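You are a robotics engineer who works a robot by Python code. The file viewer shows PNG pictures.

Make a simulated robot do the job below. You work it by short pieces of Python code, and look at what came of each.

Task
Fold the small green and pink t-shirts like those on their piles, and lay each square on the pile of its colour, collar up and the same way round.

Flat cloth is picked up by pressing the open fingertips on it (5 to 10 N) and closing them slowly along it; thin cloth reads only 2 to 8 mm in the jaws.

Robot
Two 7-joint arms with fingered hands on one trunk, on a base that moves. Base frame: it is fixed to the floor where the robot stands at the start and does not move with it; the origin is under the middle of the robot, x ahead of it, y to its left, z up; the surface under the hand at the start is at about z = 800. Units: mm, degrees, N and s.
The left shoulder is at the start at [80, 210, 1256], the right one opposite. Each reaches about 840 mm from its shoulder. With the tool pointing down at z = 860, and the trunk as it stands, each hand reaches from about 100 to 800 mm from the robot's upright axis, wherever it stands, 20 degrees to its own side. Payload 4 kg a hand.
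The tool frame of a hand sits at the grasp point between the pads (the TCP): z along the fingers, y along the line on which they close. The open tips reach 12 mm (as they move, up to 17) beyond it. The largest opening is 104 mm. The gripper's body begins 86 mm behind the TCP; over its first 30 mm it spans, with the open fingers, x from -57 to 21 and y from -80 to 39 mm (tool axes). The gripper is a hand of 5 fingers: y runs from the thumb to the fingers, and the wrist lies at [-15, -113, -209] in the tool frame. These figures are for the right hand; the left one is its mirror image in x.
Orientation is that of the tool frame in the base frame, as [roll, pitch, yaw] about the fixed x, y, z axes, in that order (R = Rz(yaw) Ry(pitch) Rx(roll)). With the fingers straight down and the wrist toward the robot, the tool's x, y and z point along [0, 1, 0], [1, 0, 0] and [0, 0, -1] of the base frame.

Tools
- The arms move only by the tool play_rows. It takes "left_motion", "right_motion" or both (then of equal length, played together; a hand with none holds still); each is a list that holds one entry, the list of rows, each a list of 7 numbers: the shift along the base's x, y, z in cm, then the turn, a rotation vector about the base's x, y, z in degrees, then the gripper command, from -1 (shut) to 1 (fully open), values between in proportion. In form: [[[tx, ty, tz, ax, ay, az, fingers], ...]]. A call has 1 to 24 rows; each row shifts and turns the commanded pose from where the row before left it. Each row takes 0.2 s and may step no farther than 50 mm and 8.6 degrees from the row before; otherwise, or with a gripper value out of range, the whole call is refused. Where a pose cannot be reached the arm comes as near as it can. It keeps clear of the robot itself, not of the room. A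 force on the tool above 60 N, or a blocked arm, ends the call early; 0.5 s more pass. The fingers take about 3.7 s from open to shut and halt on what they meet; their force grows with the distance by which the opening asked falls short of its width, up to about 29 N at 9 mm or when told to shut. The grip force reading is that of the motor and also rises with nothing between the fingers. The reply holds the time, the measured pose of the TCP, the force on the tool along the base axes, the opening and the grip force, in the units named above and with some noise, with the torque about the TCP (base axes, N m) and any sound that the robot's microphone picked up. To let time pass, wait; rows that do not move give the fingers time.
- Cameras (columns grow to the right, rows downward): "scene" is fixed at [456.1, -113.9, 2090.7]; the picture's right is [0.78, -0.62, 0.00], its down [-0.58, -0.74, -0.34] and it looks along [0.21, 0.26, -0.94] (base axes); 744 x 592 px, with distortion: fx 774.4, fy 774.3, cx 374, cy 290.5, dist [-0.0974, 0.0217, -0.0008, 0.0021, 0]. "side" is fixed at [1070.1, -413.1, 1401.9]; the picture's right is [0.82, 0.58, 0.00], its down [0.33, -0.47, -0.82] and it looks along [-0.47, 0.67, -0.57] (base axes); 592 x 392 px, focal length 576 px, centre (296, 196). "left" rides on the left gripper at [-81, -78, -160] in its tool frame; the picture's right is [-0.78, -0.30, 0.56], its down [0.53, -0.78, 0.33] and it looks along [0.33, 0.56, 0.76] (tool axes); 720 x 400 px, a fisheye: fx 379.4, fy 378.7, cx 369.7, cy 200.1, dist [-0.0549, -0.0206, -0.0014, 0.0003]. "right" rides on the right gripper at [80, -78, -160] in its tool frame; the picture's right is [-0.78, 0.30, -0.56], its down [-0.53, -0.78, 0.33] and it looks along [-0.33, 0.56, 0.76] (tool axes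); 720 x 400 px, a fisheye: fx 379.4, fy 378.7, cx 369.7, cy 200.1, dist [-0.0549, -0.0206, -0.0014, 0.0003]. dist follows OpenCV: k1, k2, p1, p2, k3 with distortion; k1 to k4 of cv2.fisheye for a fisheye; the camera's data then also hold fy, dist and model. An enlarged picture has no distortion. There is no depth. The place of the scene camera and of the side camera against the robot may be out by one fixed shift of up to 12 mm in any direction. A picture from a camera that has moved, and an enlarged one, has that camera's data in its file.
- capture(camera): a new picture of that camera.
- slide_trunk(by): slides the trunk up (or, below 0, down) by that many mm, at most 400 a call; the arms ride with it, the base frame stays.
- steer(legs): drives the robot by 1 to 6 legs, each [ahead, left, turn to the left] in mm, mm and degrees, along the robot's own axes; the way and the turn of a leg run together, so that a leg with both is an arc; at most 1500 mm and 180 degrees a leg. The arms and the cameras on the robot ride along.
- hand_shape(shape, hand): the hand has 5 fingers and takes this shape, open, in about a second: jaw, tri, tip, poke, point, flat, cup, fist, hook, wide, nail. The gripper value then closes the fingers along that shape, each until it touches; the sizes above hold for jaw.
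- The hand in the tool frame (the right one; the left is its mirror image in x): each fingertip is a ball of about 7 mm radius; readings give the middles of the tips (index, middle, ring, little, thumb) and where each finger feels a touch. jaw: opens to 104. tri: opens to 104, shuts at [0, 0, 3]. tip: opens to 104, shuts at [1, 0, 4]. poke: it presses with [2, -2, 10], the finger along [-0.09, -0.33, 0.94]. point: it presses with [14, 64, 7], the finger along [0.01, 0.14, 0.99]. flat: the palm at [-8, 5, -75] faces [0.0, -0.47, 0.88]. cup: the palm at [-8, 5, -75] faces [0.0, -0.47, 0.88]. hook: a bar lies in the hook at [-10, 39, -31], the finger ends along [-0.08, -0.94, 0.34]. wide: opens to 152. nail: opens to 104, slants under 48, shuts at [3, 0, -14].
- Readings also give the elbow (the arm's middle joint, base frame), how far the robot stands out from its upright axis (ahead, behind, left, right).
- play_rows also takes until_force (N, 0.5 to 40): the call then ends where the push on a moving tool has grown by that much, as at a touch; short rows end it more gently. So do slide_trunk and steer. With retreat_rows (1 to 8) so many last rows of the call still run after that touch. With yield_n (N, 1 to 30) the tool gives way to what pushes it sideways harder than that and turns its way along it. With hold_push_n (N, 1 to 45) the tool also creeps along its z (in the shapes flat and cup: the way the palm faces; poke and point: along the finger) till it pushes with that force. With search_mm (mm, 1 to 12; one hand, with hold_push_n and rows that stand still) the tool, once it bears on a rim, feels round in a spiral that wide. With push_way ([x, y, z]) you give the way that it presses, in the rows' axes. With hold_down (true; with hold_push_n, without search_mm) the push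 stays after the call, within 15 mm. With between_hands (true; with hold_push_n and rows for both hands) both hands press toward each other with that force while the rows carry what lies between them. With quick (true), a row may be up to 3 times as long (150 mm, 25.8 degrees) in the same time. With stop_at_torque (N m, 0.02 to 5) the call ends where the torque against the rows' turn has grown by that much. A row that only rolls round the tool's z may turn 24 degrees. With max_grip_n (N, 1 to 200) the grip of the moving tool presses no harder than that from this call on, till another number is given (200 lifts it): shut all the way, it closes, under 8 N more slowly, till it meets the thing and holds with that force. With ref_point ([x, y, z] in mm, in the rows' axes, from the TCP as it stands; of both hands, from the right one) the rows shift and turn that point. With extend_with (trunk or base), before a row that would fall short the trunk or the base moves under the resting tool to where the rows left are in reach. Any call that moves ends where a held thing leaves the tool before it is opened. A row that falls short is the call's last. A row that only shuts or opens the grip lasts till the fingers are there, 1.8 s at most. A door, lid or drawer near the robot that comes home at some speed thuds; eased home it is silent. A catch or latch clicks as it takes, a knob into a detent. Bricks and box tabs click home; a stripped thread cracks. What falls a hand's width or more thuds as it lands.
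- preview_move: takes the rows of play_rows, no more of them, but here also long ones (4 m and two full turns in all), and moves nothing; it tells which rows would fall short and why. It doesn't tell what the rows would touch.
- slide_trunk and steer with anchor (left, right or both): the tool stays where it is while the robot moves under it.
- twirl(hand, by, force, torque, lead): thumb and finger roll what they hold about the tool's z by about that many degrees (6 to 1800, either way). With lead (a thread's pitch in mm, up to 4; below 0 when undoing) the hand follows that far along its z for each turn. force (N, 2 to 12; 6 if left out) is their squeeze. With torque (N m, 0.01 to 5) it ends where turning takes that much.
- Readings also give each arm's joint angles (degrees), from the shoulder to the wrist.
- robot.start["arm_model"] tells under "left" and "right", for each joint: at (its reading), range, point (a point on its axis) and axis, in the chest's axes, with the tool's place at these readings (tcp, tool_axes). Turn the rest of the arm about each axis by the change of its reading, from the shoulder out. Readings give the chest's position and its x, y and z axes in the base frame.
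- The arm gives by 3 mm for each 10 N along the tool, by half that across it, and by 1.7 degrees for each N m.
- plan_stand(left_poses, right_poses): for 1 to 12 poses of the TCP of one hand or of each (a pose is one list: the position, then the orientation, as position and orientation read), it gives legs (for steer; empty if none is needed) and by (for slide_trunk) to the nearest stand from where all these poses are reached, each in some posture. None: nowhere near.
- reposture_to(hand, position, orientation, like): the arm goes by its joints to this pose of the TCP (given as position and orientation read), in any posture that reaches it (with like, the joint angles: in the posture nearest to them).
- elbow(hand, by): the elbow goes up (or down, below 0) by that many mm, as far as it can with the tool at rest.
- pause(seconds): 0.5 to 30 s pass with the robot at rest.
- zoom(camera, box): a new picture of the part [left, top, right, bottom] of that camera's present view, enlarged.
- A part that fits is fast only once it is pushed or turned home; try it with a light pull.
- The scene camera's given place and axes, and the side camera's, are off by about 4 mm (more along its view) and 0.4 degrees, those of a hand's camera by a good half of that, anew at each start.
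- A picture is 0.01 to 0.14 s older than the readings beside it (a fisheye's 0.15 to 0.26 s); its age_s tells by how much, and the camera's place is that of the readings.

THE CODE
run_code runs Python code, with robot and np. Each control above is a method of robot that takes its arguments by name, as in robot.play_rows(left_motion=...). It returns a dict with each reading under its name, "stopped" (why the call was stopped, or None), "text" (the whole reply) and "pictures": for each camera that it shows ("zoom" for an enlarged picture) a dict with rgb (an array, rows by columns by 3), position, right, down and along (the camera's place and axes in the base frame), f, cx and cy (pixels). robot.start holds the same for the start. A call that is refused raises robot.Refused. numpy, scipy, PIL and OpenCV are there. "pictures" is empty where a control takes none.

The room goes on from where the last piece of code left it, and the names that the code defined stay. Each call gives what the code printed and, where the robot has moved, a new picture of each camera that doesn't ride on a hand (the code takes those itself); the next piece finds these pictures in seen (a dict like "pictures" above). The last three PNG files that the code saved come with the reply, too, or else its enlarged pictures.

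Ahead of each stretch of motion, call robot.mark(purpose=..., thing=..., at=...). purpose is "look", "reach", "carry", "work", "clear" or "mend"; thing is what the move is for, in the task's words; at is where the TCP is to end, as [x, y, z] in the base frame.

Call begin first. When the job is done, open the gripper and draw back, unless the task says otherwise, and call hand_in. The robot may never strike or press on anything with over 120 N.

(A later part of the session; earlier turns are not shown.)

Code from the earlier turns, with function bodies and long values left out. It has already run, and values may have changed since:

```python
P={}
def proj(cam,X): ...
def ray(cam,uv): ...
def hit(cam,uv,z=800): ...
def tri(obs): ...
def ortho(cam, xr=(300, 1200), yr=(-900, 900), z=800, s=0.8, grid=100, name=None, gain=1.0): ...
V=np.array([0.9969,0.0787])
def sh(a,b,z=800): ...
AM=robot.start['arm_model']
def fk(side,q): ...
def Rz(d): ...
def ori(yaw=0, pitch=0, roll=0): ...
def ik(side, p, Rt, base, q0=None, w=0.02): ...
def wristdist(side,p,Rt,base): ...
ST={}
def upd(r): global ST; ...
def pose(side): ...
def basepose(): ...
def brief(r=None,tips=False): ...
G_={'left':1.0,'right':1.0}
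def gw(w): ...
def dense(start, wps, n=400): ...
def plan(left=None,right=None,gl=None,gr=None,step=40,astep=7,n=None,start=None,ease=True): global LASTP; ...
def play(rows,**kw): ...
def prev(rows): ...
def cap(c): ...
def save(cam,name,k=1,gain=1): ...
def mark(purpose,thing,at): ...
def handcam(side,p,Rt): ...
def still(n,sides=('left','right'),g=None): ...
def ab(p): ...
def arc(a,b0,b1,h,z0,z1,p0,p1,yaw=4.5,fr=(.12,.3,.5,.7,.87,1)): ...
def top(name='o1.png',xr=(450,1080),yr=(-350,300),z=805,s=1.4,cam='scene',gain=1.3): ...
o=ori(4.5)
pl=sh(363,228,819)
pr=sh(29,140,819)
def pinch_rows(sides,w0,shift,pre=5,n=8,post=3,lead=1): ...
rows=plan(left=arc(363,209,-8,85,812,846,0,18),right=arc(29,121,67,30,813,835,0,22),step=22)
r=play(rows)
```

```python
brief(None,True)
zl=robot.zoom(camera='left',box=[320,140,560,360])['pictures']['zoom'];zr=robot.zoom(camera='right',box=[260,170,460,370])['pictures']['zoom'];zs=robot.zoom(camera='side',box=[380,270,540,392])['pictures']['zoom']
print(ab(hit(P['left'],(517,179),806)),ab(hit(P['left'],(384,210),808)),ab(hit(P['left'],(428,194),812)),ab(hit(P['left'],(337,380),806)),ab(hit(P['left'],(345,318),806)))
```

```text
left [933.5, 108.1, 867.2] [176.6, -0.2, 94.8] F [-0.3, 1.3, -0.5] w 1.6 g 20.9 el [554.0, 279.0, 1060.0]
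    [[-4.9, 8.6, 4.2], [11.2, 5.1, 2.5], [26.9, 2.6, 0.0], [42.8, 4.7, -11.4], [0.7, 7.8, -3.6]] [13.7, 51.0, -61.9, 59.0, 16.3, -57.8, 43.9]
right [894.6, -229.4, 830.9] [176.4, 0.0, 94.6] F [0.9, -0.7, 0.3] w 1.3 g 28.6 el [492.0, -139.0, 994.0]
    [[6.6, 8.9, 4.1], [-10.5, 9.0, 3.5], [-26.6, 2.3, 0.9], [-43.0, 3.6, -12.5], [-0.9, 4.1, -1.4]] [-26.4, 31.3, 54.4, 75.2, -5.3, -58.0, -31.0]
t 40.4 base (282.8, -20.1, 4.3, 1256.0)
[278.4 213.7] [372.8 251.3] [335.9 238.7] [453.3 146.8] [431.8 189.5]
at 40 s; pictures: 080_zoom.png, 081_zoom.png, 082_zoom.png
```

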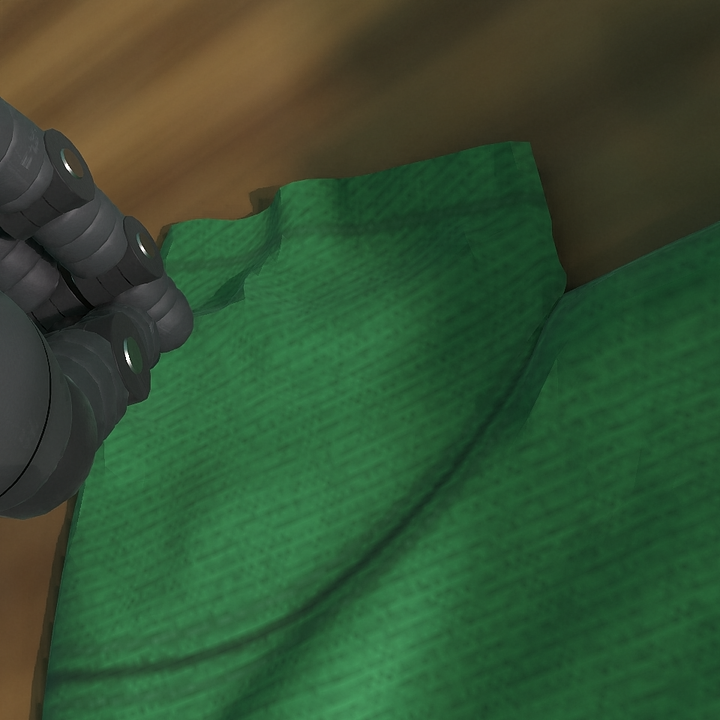

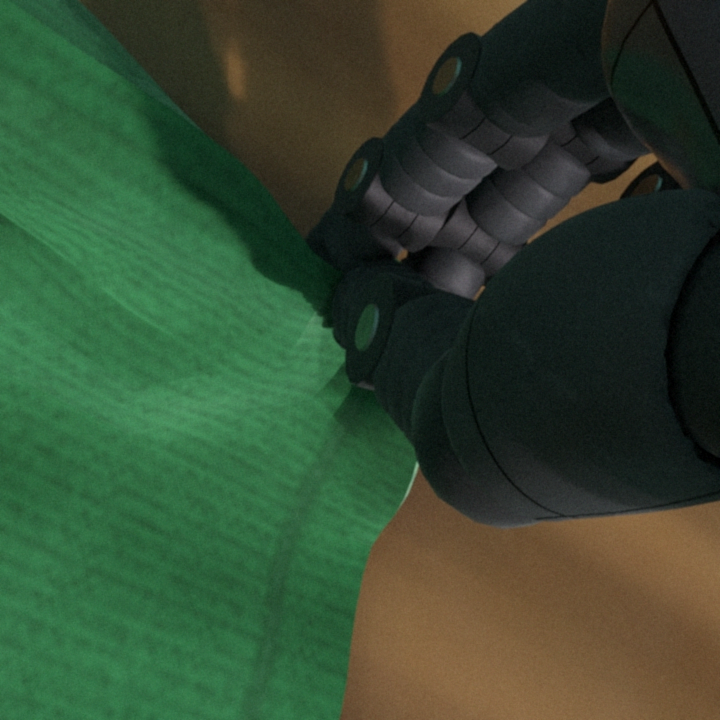

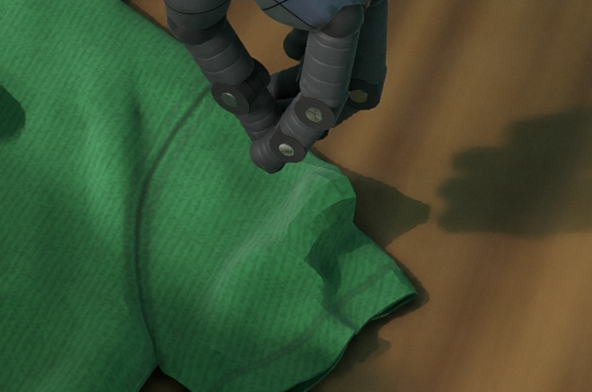

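```python
pl=sh(356,208,820)
mark('mend','green t-shirt',pl)
rows=plan(left=[(sh(358,202,852),ori(4.5,2)),(pl,ori(4.5,1))],gl=gw(46),n=8)
r=play(rows);brief(r,True)
r=play(pinch_rows(('left',),46,-V*24,pre=7,n=10),hold_push_n=7,max_grip_n=18);brief(r,True)
cap('left');cap('scene')
zl=robot.zoom(camera='left',box=[280,160,500,380]);zs=robot.zoom(camera='side',box=[380,270,540,392])
```

```text
left [964.7, 104.0, 820.3] [178.9, 0.1, 94.7] F [-0.5, -1.4, 1.1] w 46.9 g 0.0 el [577.0, 243.0, 1074.0]
    [[-5.6, 29.8, 3.8], [11.1, 30.5, 4.3], [28.5, 31.1, -0.4], [43.2, 31.9, -11.7], [-0.1, -32.2, 3.2]] [4.0, 54.7, -58.6, 37.8, 21.3, -46.5, 40.3]
right [894.6, -229.4, 831.0] [176.3, 0.0, 94.6] F [0.5, -0.5, 0.6] w 1.3 g 29.2 el [492.0, -139.0, 994.0]
    [[6.6, 8.9, 4.1], [-10.5, 9.0, 3.5], [-26.6, 2.3, 0.9], [-43.0, 3.6, -12.5], [-0.9, 4.1, -1.4]] [-26.4, 31.3, 54.4, 75.3, -5.3, -58.0, -31.0]
t 42.4 base (282.8, -20.1, 4.3, 1256.0)
left [943.5, 100.9, 810.6] [178.2, 0.3, 94.5] F [2.1, -1.3, 7.2] w 7.4 g 17.9 el [560.0, 253.0, 1057.0]
    [[-5.0, 11.4, 5.2], [10.8, 8.1, 2.7], [28.1, 6.4, 1.4], [43.3, 7.9, -11.6], [-0.6, -3.2, 0.4]] [7.1, 50.3, -59.6, 44.6, 16.7, -47.8, 43.3]
right [894.2, -229.6, 831.2] [176.3, -0.1, 94.6] F [0.0, -0.7, 1.1] w 1.3 g 28.5 el [493.0, -139.1, 994.0]
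    [[6.6, 8.9, 4.1], [-10.5, 9.0, 3.5], [-26.6, 2.3, 0.9], [-43.0, 3.6, -12.5], [-0.9, 4.1, -1.4]] [-26.3, 31.3, 54.3, 75.1, -5.3, -58.0, -31.0]
t 46.9 base (282.8, -20.1, 4.3, 1256.1)
at 49 s; pictures: scene, side, 087_zoom.png, 088_zoom.png
```

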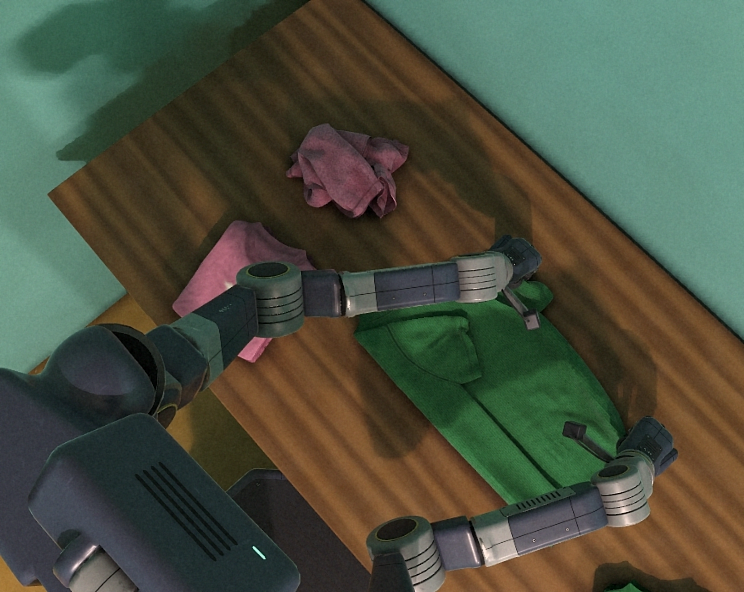

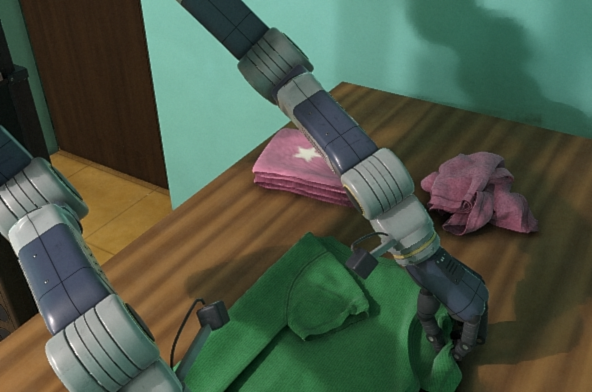

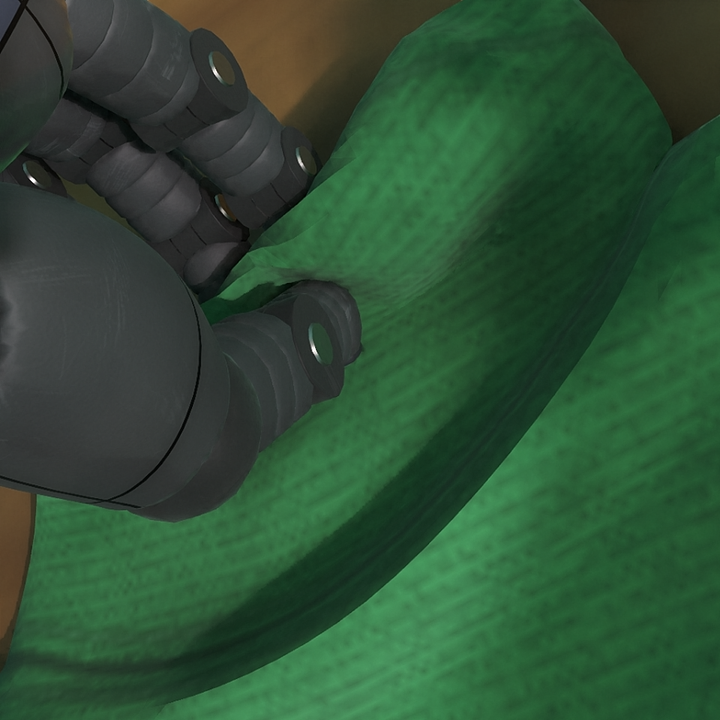

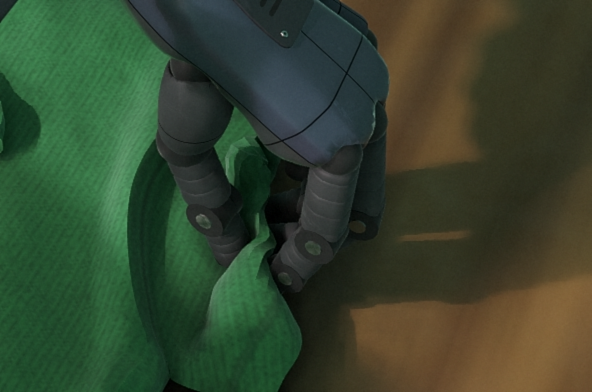

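```python
print('near fold edge',[ab(hit(P['scene'],uv,808)) for uv in [(355,335),(430,421),(503,503),(554,546)]])
print(ab(pose('left')[0]),ab(pose('right')[0]))
a0,b0=ab(pose('left')[0]); a1,b1=ab(pose('right')[0])
L=arc(356,b0,30,68,812,846,1,18)
Rr=[(sh(29,b1+(68-b1)*f,z),ori(4.5,4+18*f)) for f,z in zip((.03,.15,.4,.68,.88,1),(834,845,853,851,843,835))]
rows=plan(left=L,right=Rr,step=20)
mark('work','green t-shirt',sh(356,30,846))
r=play(rows);brief(r)
cap('right');cap('left');cap('scene')
save(P['right'],'r.png',gain=1.5);save(P['left'],'l.png');top()
```

```text
near fold edge [array([476.4, -84.2]), array([281.5, -93.6]), array([ 104.8, -100.6]), array([  1.5, -89.6])]
[354.3 186.5] [ 28.7 111.3]
left [784.9, 90.8, 839.6] [163.2, -0.3, 94.5] F [-1.4, 1.3, 2.3] w 4.8 g 18.1 el [362.0, 250.0, 962.0]
right [851.2, -232.5, 834.9] [157.9, -0.1, 94.6] F [0.4, -0.1, 1.2] w 1.3 g 28.9 el [374.0, -204.0, 956.0]
t 52.4 base (282.8, -20.1, 4.3, 1255.8)
at 53 s; pictures: scene, side, r.png, l.png, o1.png
```

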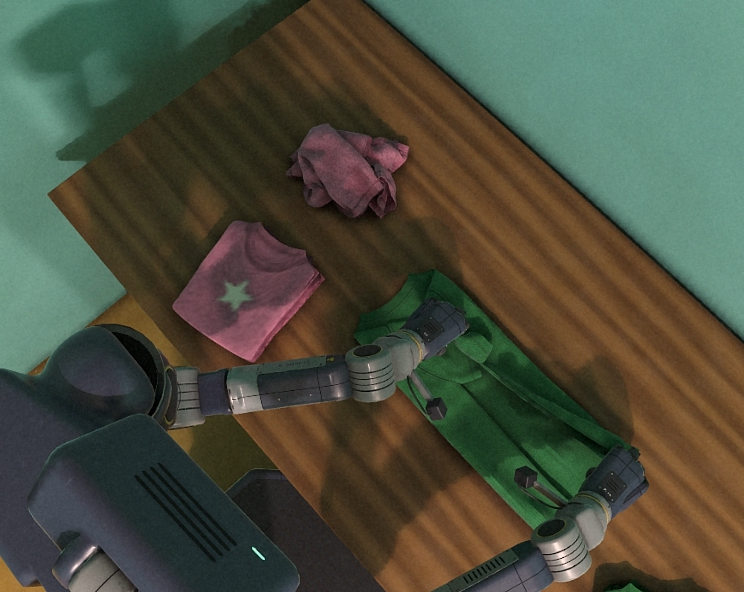

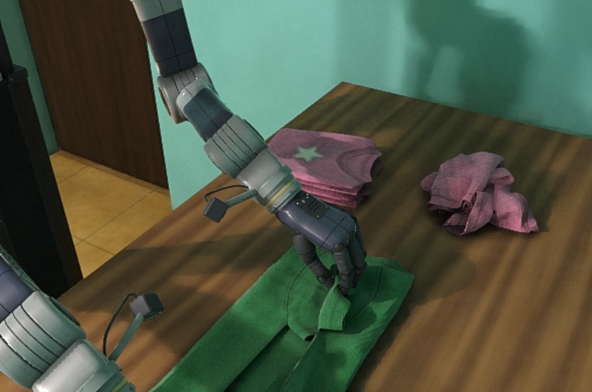

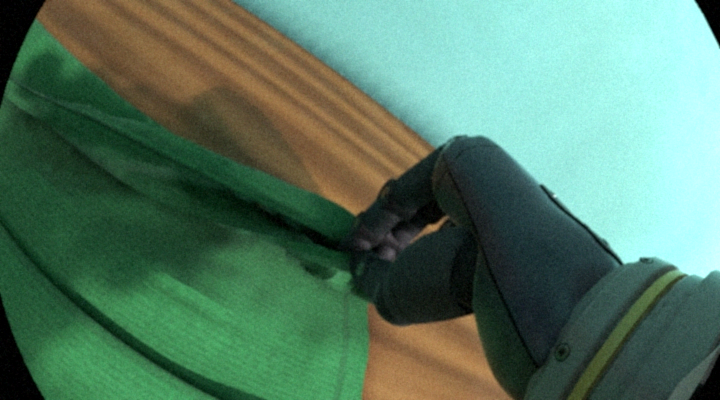

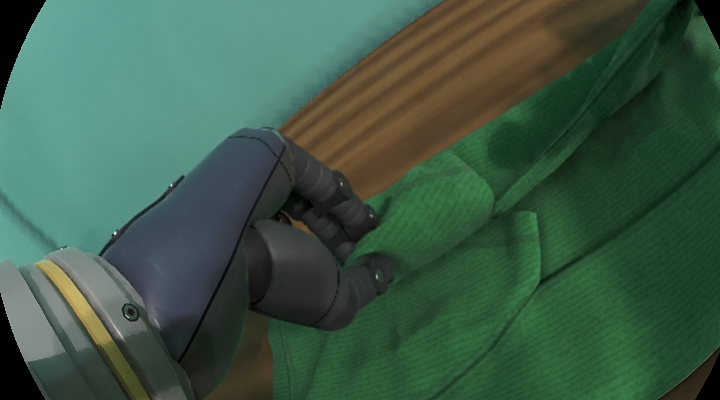

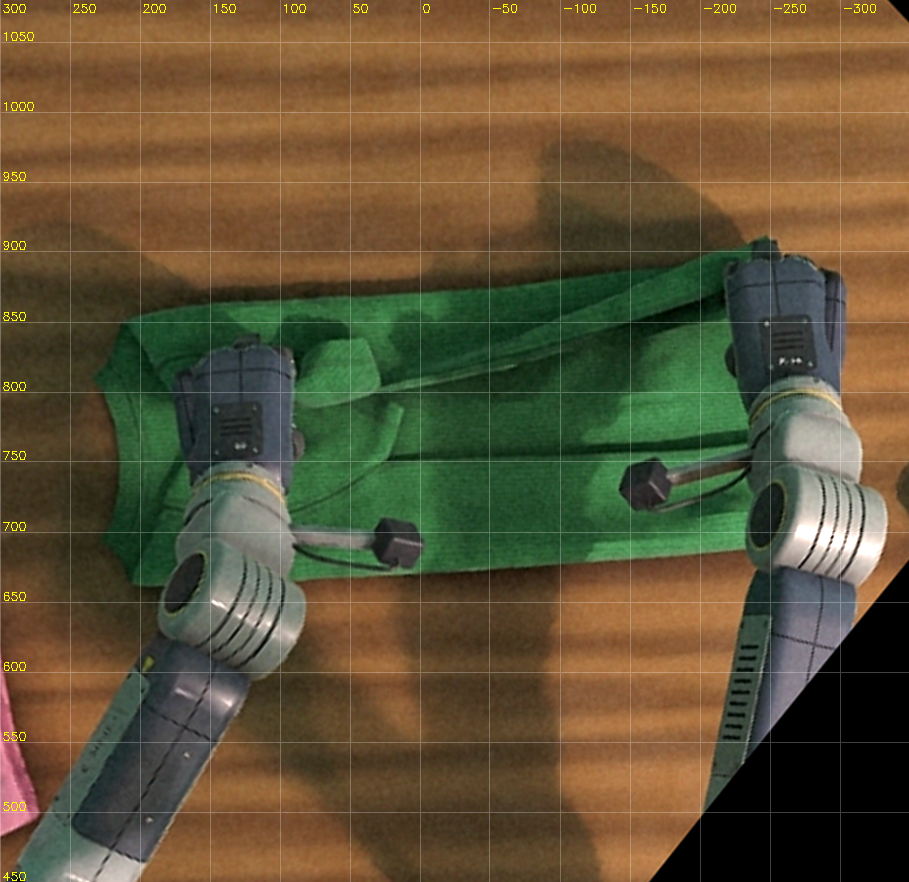

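```python
mark('work','green t-shirt',sh(27,42,833))
rows=plan(left=[(sh(356,22,842),ori(4.5,18))],right=[(sh(27,42,834),ori(4.5,24))],n=4)
r=play(rows)
cap('scene');top('o2.png')
mark('clear','green t-shirt',sh(27,40,840))
rows=plan(left=[(sh(356,22,848),ori(4.5,5))],right=[(sh(27,40,840),ori(4.5,8))],gl=lambda f:gw(10+40*f),gr=lambda f:gw(8+36*f),n=8,ease=False)
r=play(rows);brief(r)
cap('right');cap('left');cap('scene')
save(P['right'],'r.png',gain=1.5);save(P['left'],'l.png');top()
```

```text
left [779.4, 91.0, 846.9] [174.7, 0.2, 94.6] F [-1.2, -0.3, 0.1] w 47.7 g 0.0 el [414.0, 278.0, 977.0]
right [822.6, -236.8, 840.0] [171.8, -0.2, 94.4] F [1.0, -1.3, -0.4] w 41.9 g 0.0 el [401.0, -178.0, 961.0]
t 55.8 base (282.8, -20.1, 4.3, 1255.9)
at 56 s; pictures: scene, side, r.png, l.png, o1.png
```

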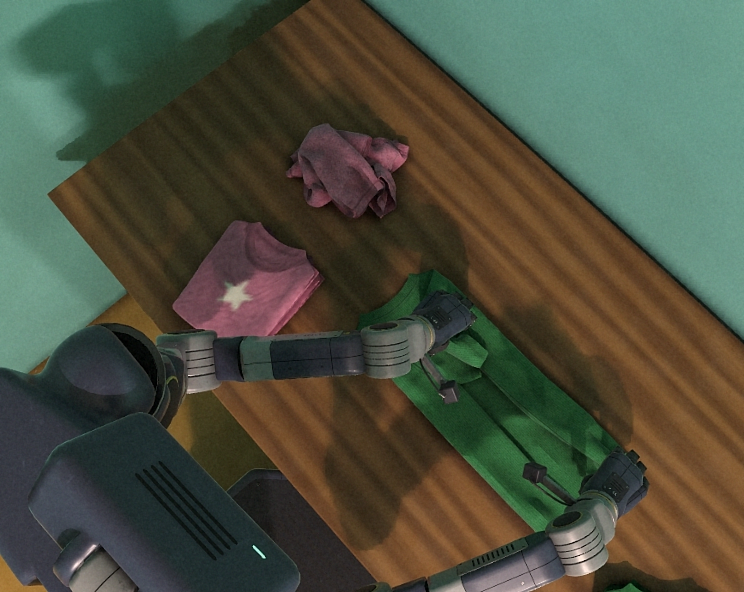

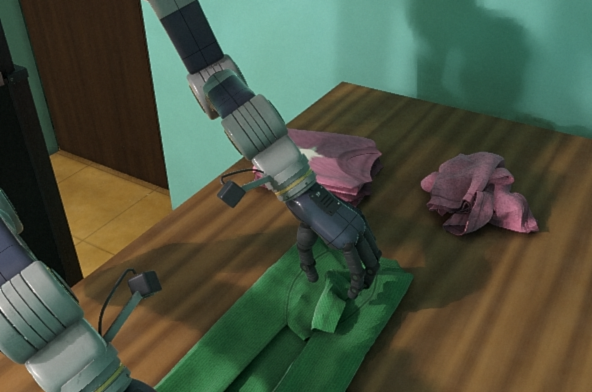

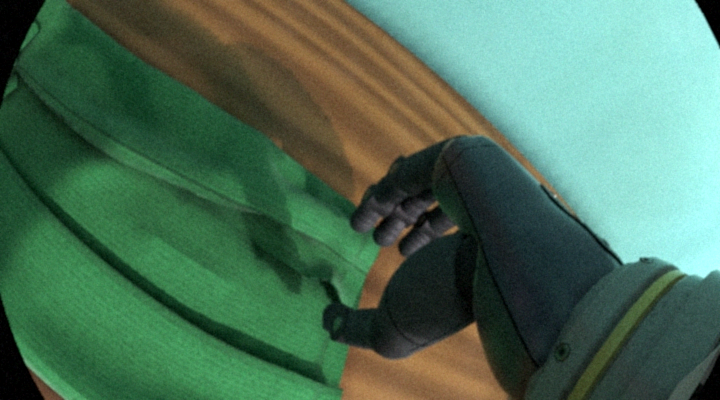

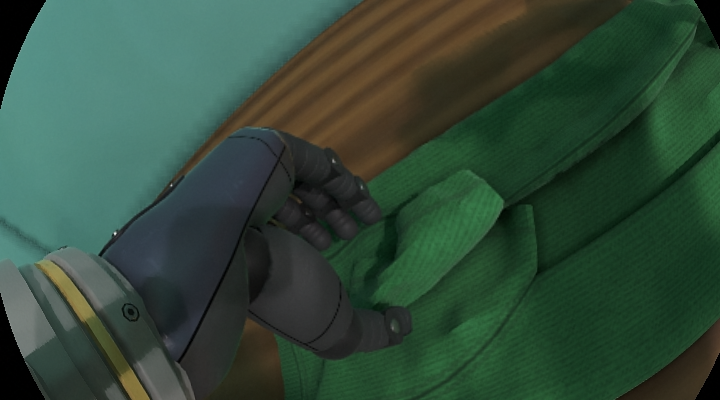

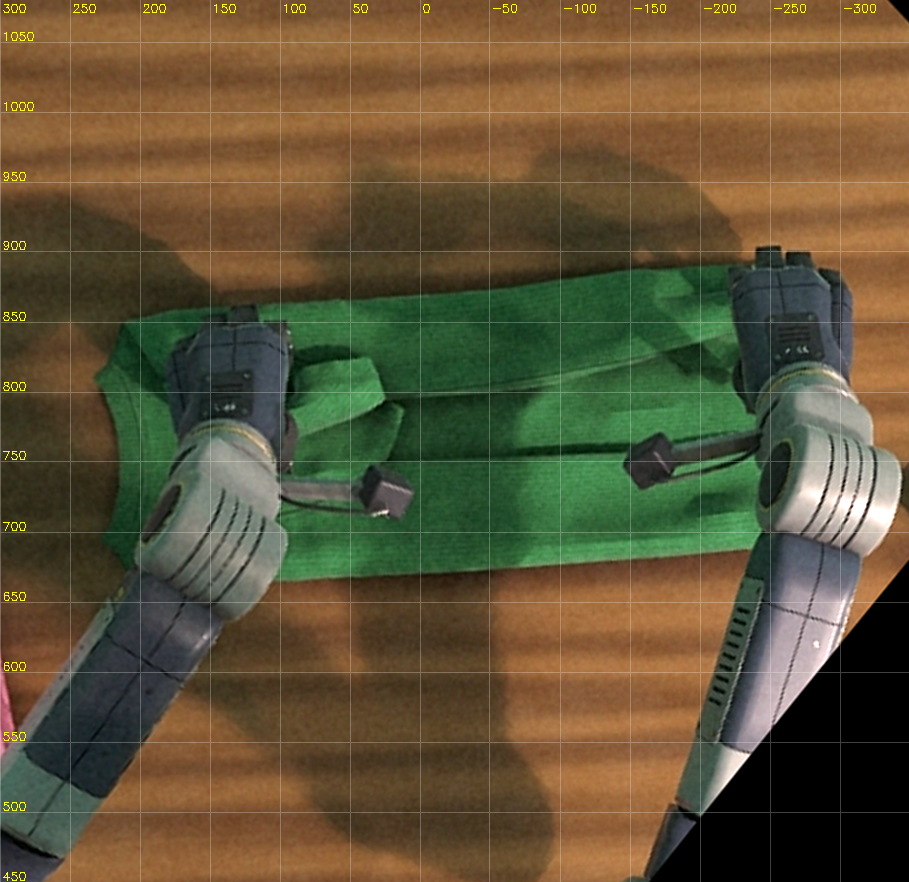

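```python
zl=robot.zoom(camera='left',box=[320,140,540,360])['pictures']['zoom'];zr=robot.zoom(camera='right',box=[200,170,420,390])['pictures']['zoom'];zs=robot.zoom(camera='side',box=[270,250,400,350])['pictures']['zoom']
```

```text
at 56 s; pictures: 102_zoom.png, 103_zoom.png, 104_zoom.png
```

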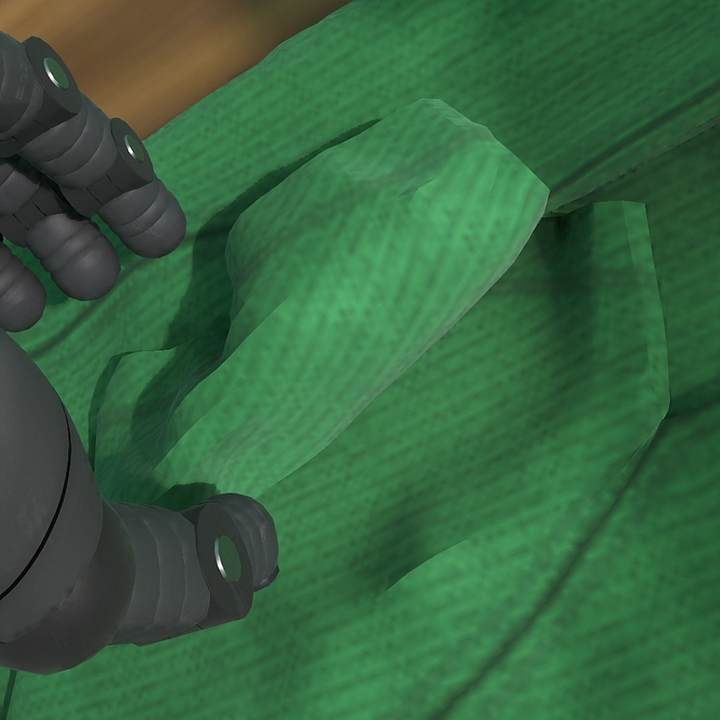

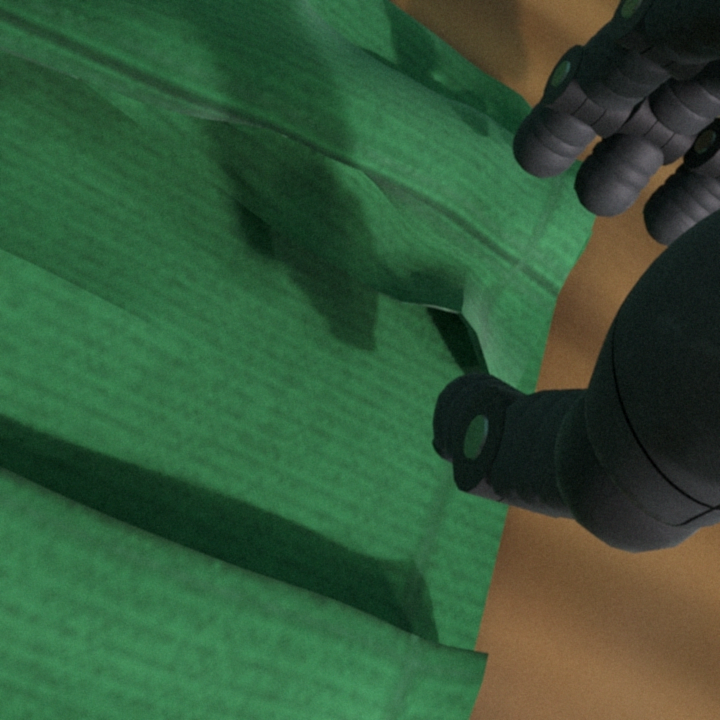

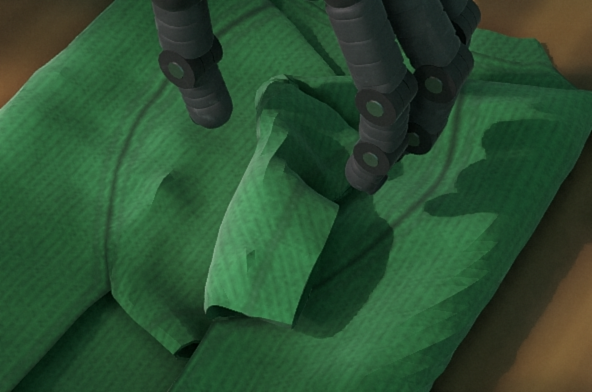

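```python
for nm,a,b in [('cuffbot',(293,324),(430,98)),('mid',(338,204),(232,235)),('bend',(206,305),(549,192)),('nearpit',(111,291),(668,415)),('near cuffbot',(176,354),(645,203))]:
    X,e=tri([(zs,a),(zl,b)]);print(nm,X,ab(X),e)
print(ab(pose('left')[0]))
```

```text
cuffbot [817.6  31.5 833.3] [295.   55.5] [np.float64(0.14097892418493246), np.float64(0.14097892418489988)]
mid [806.1  75.8 843.3] [340.1  47.6] [np.float64(1.9619328518387869), np.float64(1.961932851838797)]
bend [789.2  21.  833.1] [286.8  26.3] [np.float64(1.1703939474857057), np.float64(1.170393947485735)]
nearpit [751.7  20.7 817.5] [289.5 -11. ] [np.float64(0.08138387796501224), np.float64(0.08138387796523587)]
near cuffbot [786.3   8.6 819.3] [274.7  22.5] [np.float64(0.63262811938715), np.float64(0.6326281193871518)]
[357.4  22.1]
at 56 s; pictures: none, as the robot has not moved
```

```python
mark('work','green t-shirt',sh(350,-110,880))
o10=ori(4.5,-10)
rows=plan(left=[(sh(343,36,846),ori(4.5,-6)),(sh(342,20,843),o10),(sh(346,-40,843),o10),(sh(350,-100,842),o10),(sh(350,-115,890),ori(4.5,-4))],
          right=[(sh(26,40,850),ori(4.5,6)),(sh(24,38,858),ori(4.5,5)),(sh(15,25,875),ori(4.5,3)),(sh(5,5,890),ori(4.5,1)),(sh(0,-10,900),o)],step=18)
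prev(rows)
r=play(rows);brief(r)
cap('right');cap('left');cap('scene')
zs=robot.zoom(camera='side',box=[200,220,450,392])['pictures']['zoom'];save(zs,'s.png')
save(P['left'],'l.png');top()
```

```text
14 rows: every row is in reach
left fingertips at the last pose, as now bent (base frame): [[676.0, 69.0, 884.0], [675.0, 86.0, 884.0], [674.0, 103.0, 888.0], [676.0, 118.0, 900.0], [611.0, 70.0, 889.0]]
right fingertips at the last pose, as now bent (base frame): [[804.0, -260.0, 897.0], [805.0, -277.0, 897.0], [807.0, -293.0, 901.0], [811.0, -308.0, 913.0], [746.0, -270.0, 897.0]]
left [644.3, 72.0, 890.0] [-175.5, -0.2, 94.7] F [-1.3, -0.1, 1.7] w 47.8 g 0.0 el [344.0, 248.0, 962.0]
right [775.8, -268.6, 900.8] [179.7, 0.3, 94.4] F [1.1, 0.6, -1.3] w 42.1 g 0.1 el [428.0, -165.0, 968.0]
t 59.9 base (282.8, -20.1, 4.3, 1256.8)
at 60 s; pictures: scene, side, s.png, l.png, o1.png
```

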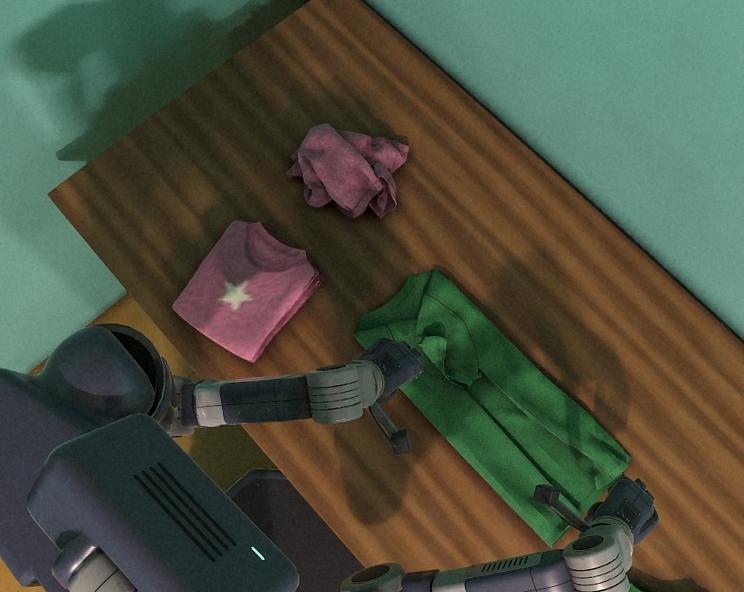

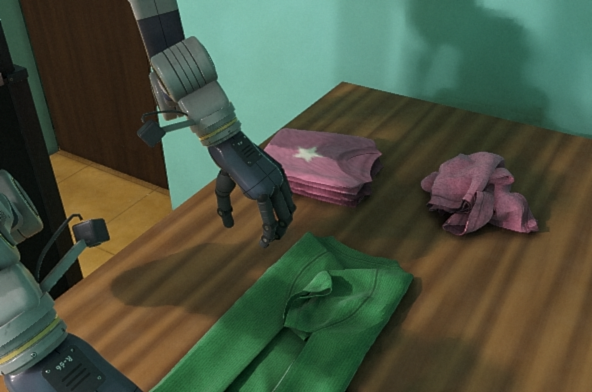

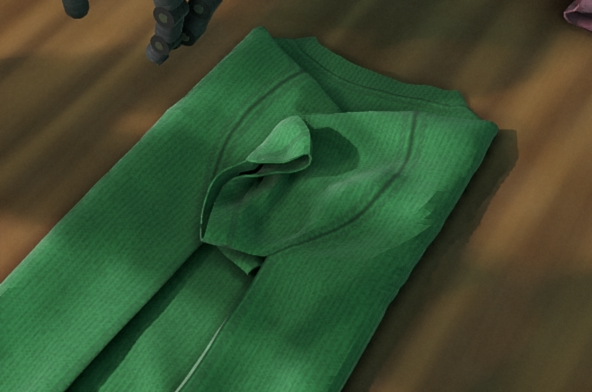

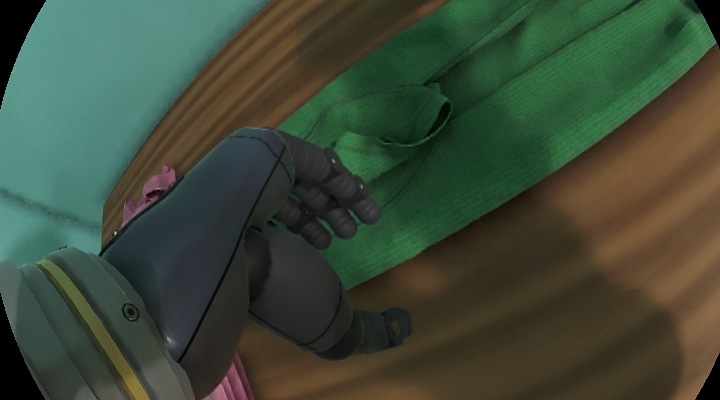

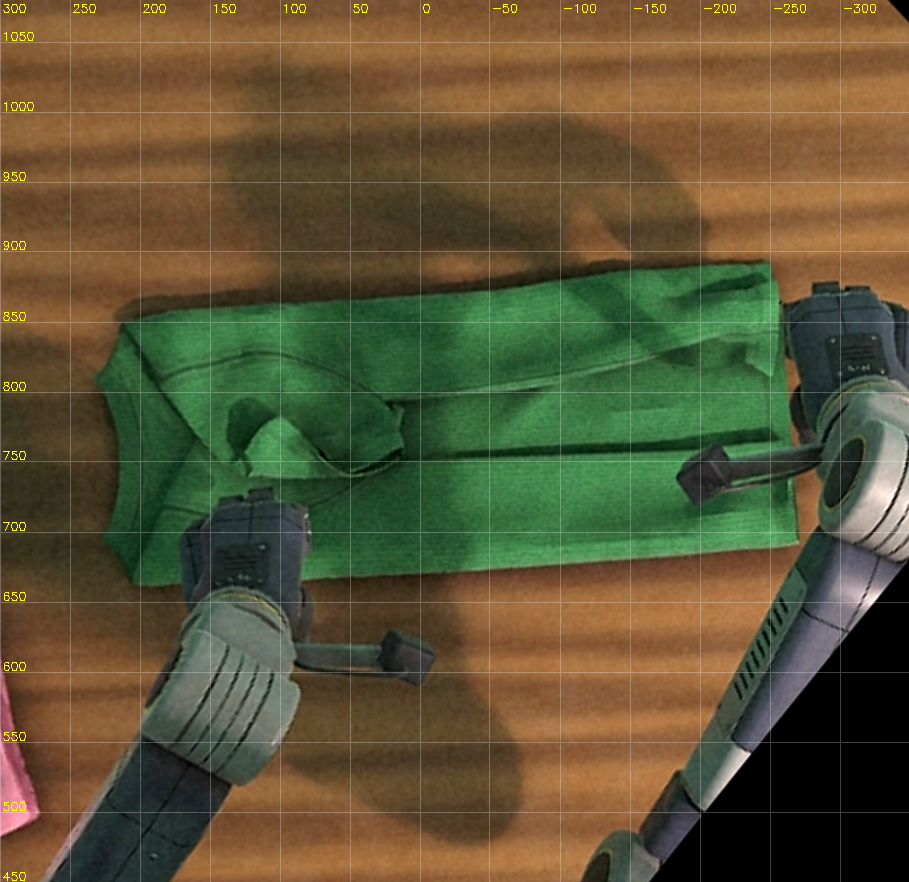

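```python
print(tri([(zs,(296,116)),(P['scene'],tuple(proj(P['scene'],[783,97,805])))]))
mark('work','green t-shirt',sh(372,-100,870))
rows=plan(left=[(sh(366,-50,893),ori(4.5,-8)),(sh(372,5,872),o10),(sh(372,12,846),o10),(sh(372,-15,841),o10),(sh(372,-55,838),o10),(sh(372,-85,832),o10),(sh(372,-100,832),o10),(sh(368,-108,880),ori(4.5,-6))],step=18)
r=play(rows);brief(r)
cap('left');cap('scene')
zs=robot.zoom(camera='side',box=[200,220,450,392])['pictures']['zoom'];save(zs,'s.png')
save(P['left'],'l.png');top()
```

```text
(array([766.3,  86.4, 872.1]), [np.float64(0.5737180972513489), np.float64(0.5737180972513005)])
left [649.1, 91.6, 880.5] [-174.3, 0.0, 94.3] F [-2.3, 0.0, -1.5] w 47.8 g 0.1 el [287.0, 134.0, 967.0]
right [775.8, -268.8, 900.6] [179.7, 0.3, 94.4] F [0.8, 0.3, -0.4] w 42.1 g 0.1 el [429.0, -165.0, 967.0]
t 64.2 base (282.8, -20.1, 4.3, 1256.4)
at 64 s; pictures: scene, side, s.png, l.png, o1.png
```

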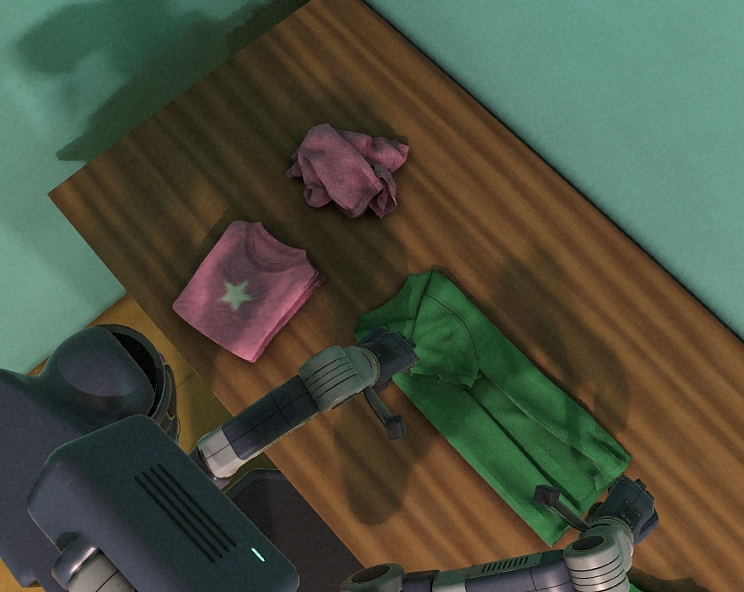

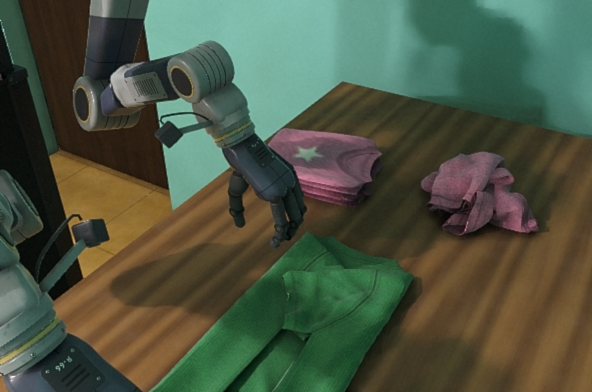

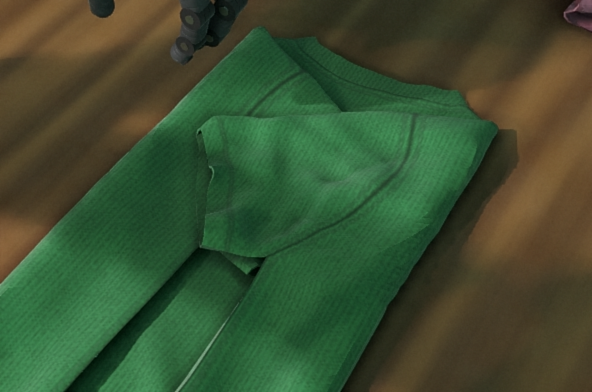

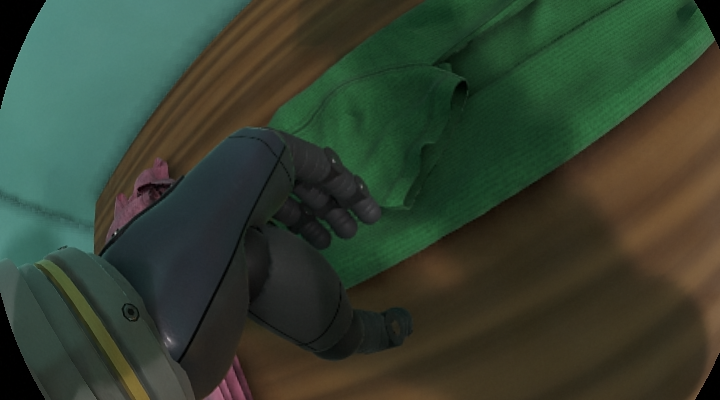

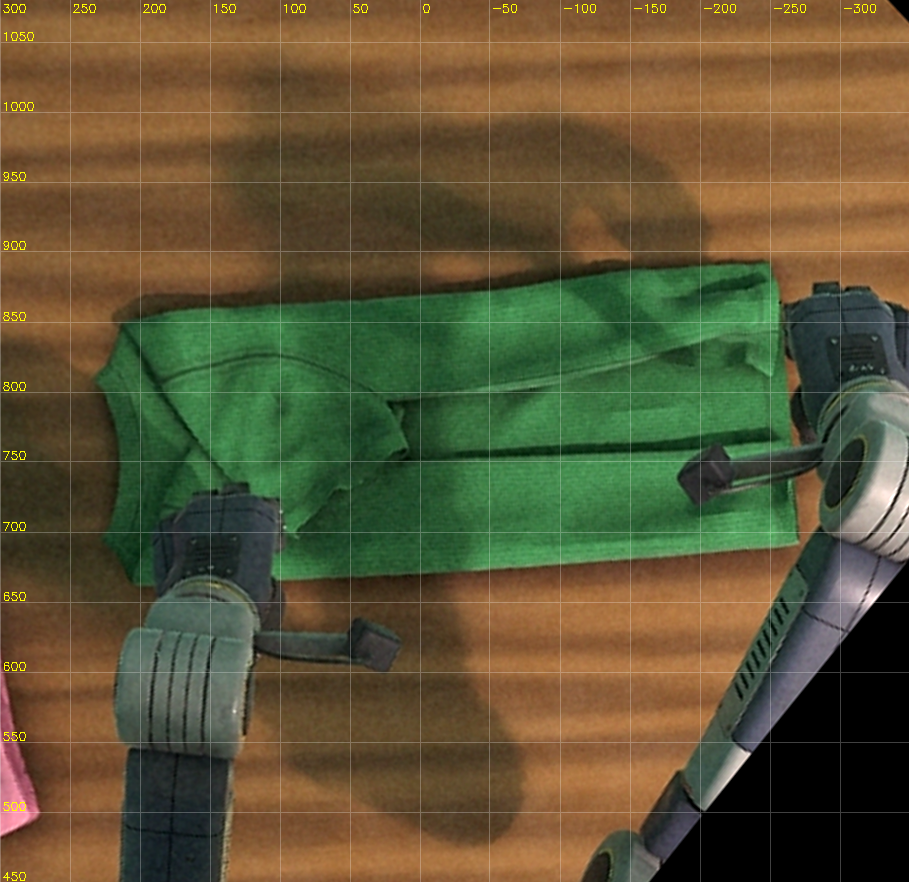

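```python
def ikm(side,p,Rt,base,seeds=None):
    best=None
    seeds=seeds or [ST[side+'_joint angles'],AM[side]['at']]
    for q0 in seeds:
        q,e,el=ik(side,p,Rt,base,q0)
        if best is None or e<best[1]-.5: best=(q,e,el)
        if e<.5: break
    return best
Y=-85.5
poses={'hem':(sh(25,85,815),sh(25,-70,815),ori(Y)),'mid':(sh(240,85,990),sh(240,-70,990),ori(Y,10)),'laid':(sh(445,85,850),sh(445,-70,850),ori(Y,20)),'foldend':(sh(265,85,820),sh(265,-70,820),ori(Y))}
for base in [(290,-20,4,1256),(300,40,-25,1200),(300,120,-30,1200),(300,200,-35,1200),(300,280,-35,1200)]:
    print(base)
    for k,(pl,pr,Rt) in poses.items():
        a=ikm('left',pl,Rt,base);b=ikm('right',pr,Rt,base)
        print('  ',k,'L',round(a[1]),a[0].round(),'R',round(b[1]),b[0].round(),b[2].round())
```

```text
(290, -20, 4, 1256)
   hem L 39 [-36.  66. -11.   4.  49. -46. -73.] R 0 [-57.  12.  52.  91. -47. -99.  87.] [ 398. -171.  961.]
   mid L 0 [  2.  55. -30.  57.  67. -85. -62.] R 0 [ -79.   57.   61.   76.  -98. -113.   90.] [ 399.   21. 1084.]
   laid L 0 [  21.   49.  -18.   32.   69.  -93. -105.] R 57 [ -62.   67.   15.    4.  -43. -111.  147.] [ 490.   23. 1123.]
   foldend L 0 [ -1.  49. -33.  38.  60. -72. -77.] R 0 [ -67.   35.   40.   63.  -55. -110.  116.] [ 425.  -68. 1003.]
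(300, 40, -25, 1200)
   hem L 0 [ -1.  54. -34.  41.  52. -61. -45.] R 0 [-57.  32.  38.  77. -56. -94.  74.] [404. -98. 939.]
   mid L 0 [ 38.  47. -33.  89.  67. -94. -41.] R 0 [ -85.   63.   46.   64.  -94. -113.   82.] [ 404.   48. 1054.]
   laid L 0 [  68.   30.  -30.   75.   73. -104.  -86.] R 55 [ -81.   72.   10.    4.  -47. -111.  136.] [ 437.   49. 1090.]
   foldend L 0 [ 44.  33. -45.  79.  55. -83. -57.] R 0 [ -75.   45.   28.   56.  -56. -109.  105.] [405. -26. 976.]
(300, 120, -30, 1200)
   hem L 0 [ -8.  62. -26.  23.  50. -55. -47.] R 0 [-49.  36.  38.  72. -55. -86.  65.] [415. -40. 948.]
   mid L 0 [ 34.  48. -35.  88.  63. -89. -35.] R 0 [ -77.   55.   34.   72.  -84. -113.   71.] [ 418.   79. 1017.]
   laid L 0 [ 71.  24. -34.  83.  72. -98. -79.] R 19 [ -80.   70.    9.    4.  -49. -112.  131.] [ 440.  109. 1081.]
   foldend L 0 [ 39.  35. -46.  78.  52. -77. -48.] R 0 [ -73.   40.   29.   64.  -56. -105.   94.] [389.  26. 959.]
(300, 200, -35, 1200)
   hem L 14 [-14.  71. -15.   4.  43. -45. -51.] R 0 [-39.  42.  36.  63. -55. -78.  59.] [431.   6. 965.]
   mid L 0 [ 30.  50. -35.  84.  58. -84. -30.] R 0 [ -65.   50.   21.   77.  -72. -113.   65.] [432.  96. 994.]
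   laid L 0 [ 71.  20. -39.  89.  69. -91. -73.] R 0 [ -81.   60.   17.   23.  -63. -113.  118.] [ 416.  163. 1032.]
   foldend L 0 [ 33.  38. -45.  74.  50. -72. -41.] R 0 [-69.  38.  30.  68. -56. -99.  84.] [381.  83. 952.]
(300, 280, -35, 1200)
   hem L 62 [-19.  71. -17.   4.  42. -36. -45.] R 0 [-27.  47.  35.  54. -54. -71.  54.] [452.  43. 983.]
   mid L 0 [ 18.  56. -34.  72.  54. -77. -27.] R 0 [ -56.   48.   22.   81.  -69. -107.   57.] [439. 143. 986.]
   laid L 0 [ 61.  21. -43.  89.  66. -79. -65.] R 0 [ -77.   46.   15.   47.  -65. -113.  103.] [393. 198. 977.]
   foldend L 0 [ 18.  45. -42.  61.  49. -66. -36.] R 0 [-61.  35.  34.  72. -56. -94.  74.] [384. 142. 946.]
at 64 s; pictures: none, as the robot has not moved
```

```python
cap('side');cap('right')
zz=robot.zoom(camera='side',box=[0,60,260,320])['pictures']['zoom'];save(zz,'a.png',gain=2.2)
zh=robot.zoom(camera='right',box=[150,100,450,400])['pictures']['zoom'];save(zh,'b.png',gain=1.6)
def insect(cams):
    A=[];b=[]
    for uv,bp in cams:
        d=ray(P['side'],uv);o_=P['side']['position']
        Ri=Rz(-bp[2]);dd=(Ri@d)[:2];oo=(Ri@(o_-[bp[0],bp[1],0]))[:2];n=np.array([-dd[1],dd[0]]);n/=np.linalg.norm(n)
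        A.append(n);b.append(n@oo);print([ (oo+dd*(y-oo[1])/dd[1]).round() for y in (0,50,100)])
insect([((45,303),(-1,1,0)),((81,283),(282.8,-20,4.3)),((62,200),(282.8,-20,4.3))])
print([ab(hit(P['scene'],uv,810)).round() for uv in [(554,545),(631,459),(355,334),(436,268),(358,319),(413,274)]])
```

```text
[array([121.,   0.]), array([ 6., 50.]), array([-109.,  100.])]
[array([42.,  0.]), array([-38.,  50.]), array([-117.,  100.])]
[array([55.,  0.]), array([-23.,  50.]), array([-100.,  100.])]
[array([  3., -89.]), array([  8., 104.]), array([477., -83.]), array([469., 104.]), array([494., -61.]), array([489.,  66.])]
at 64 s; pictures: a.png, b.png
```

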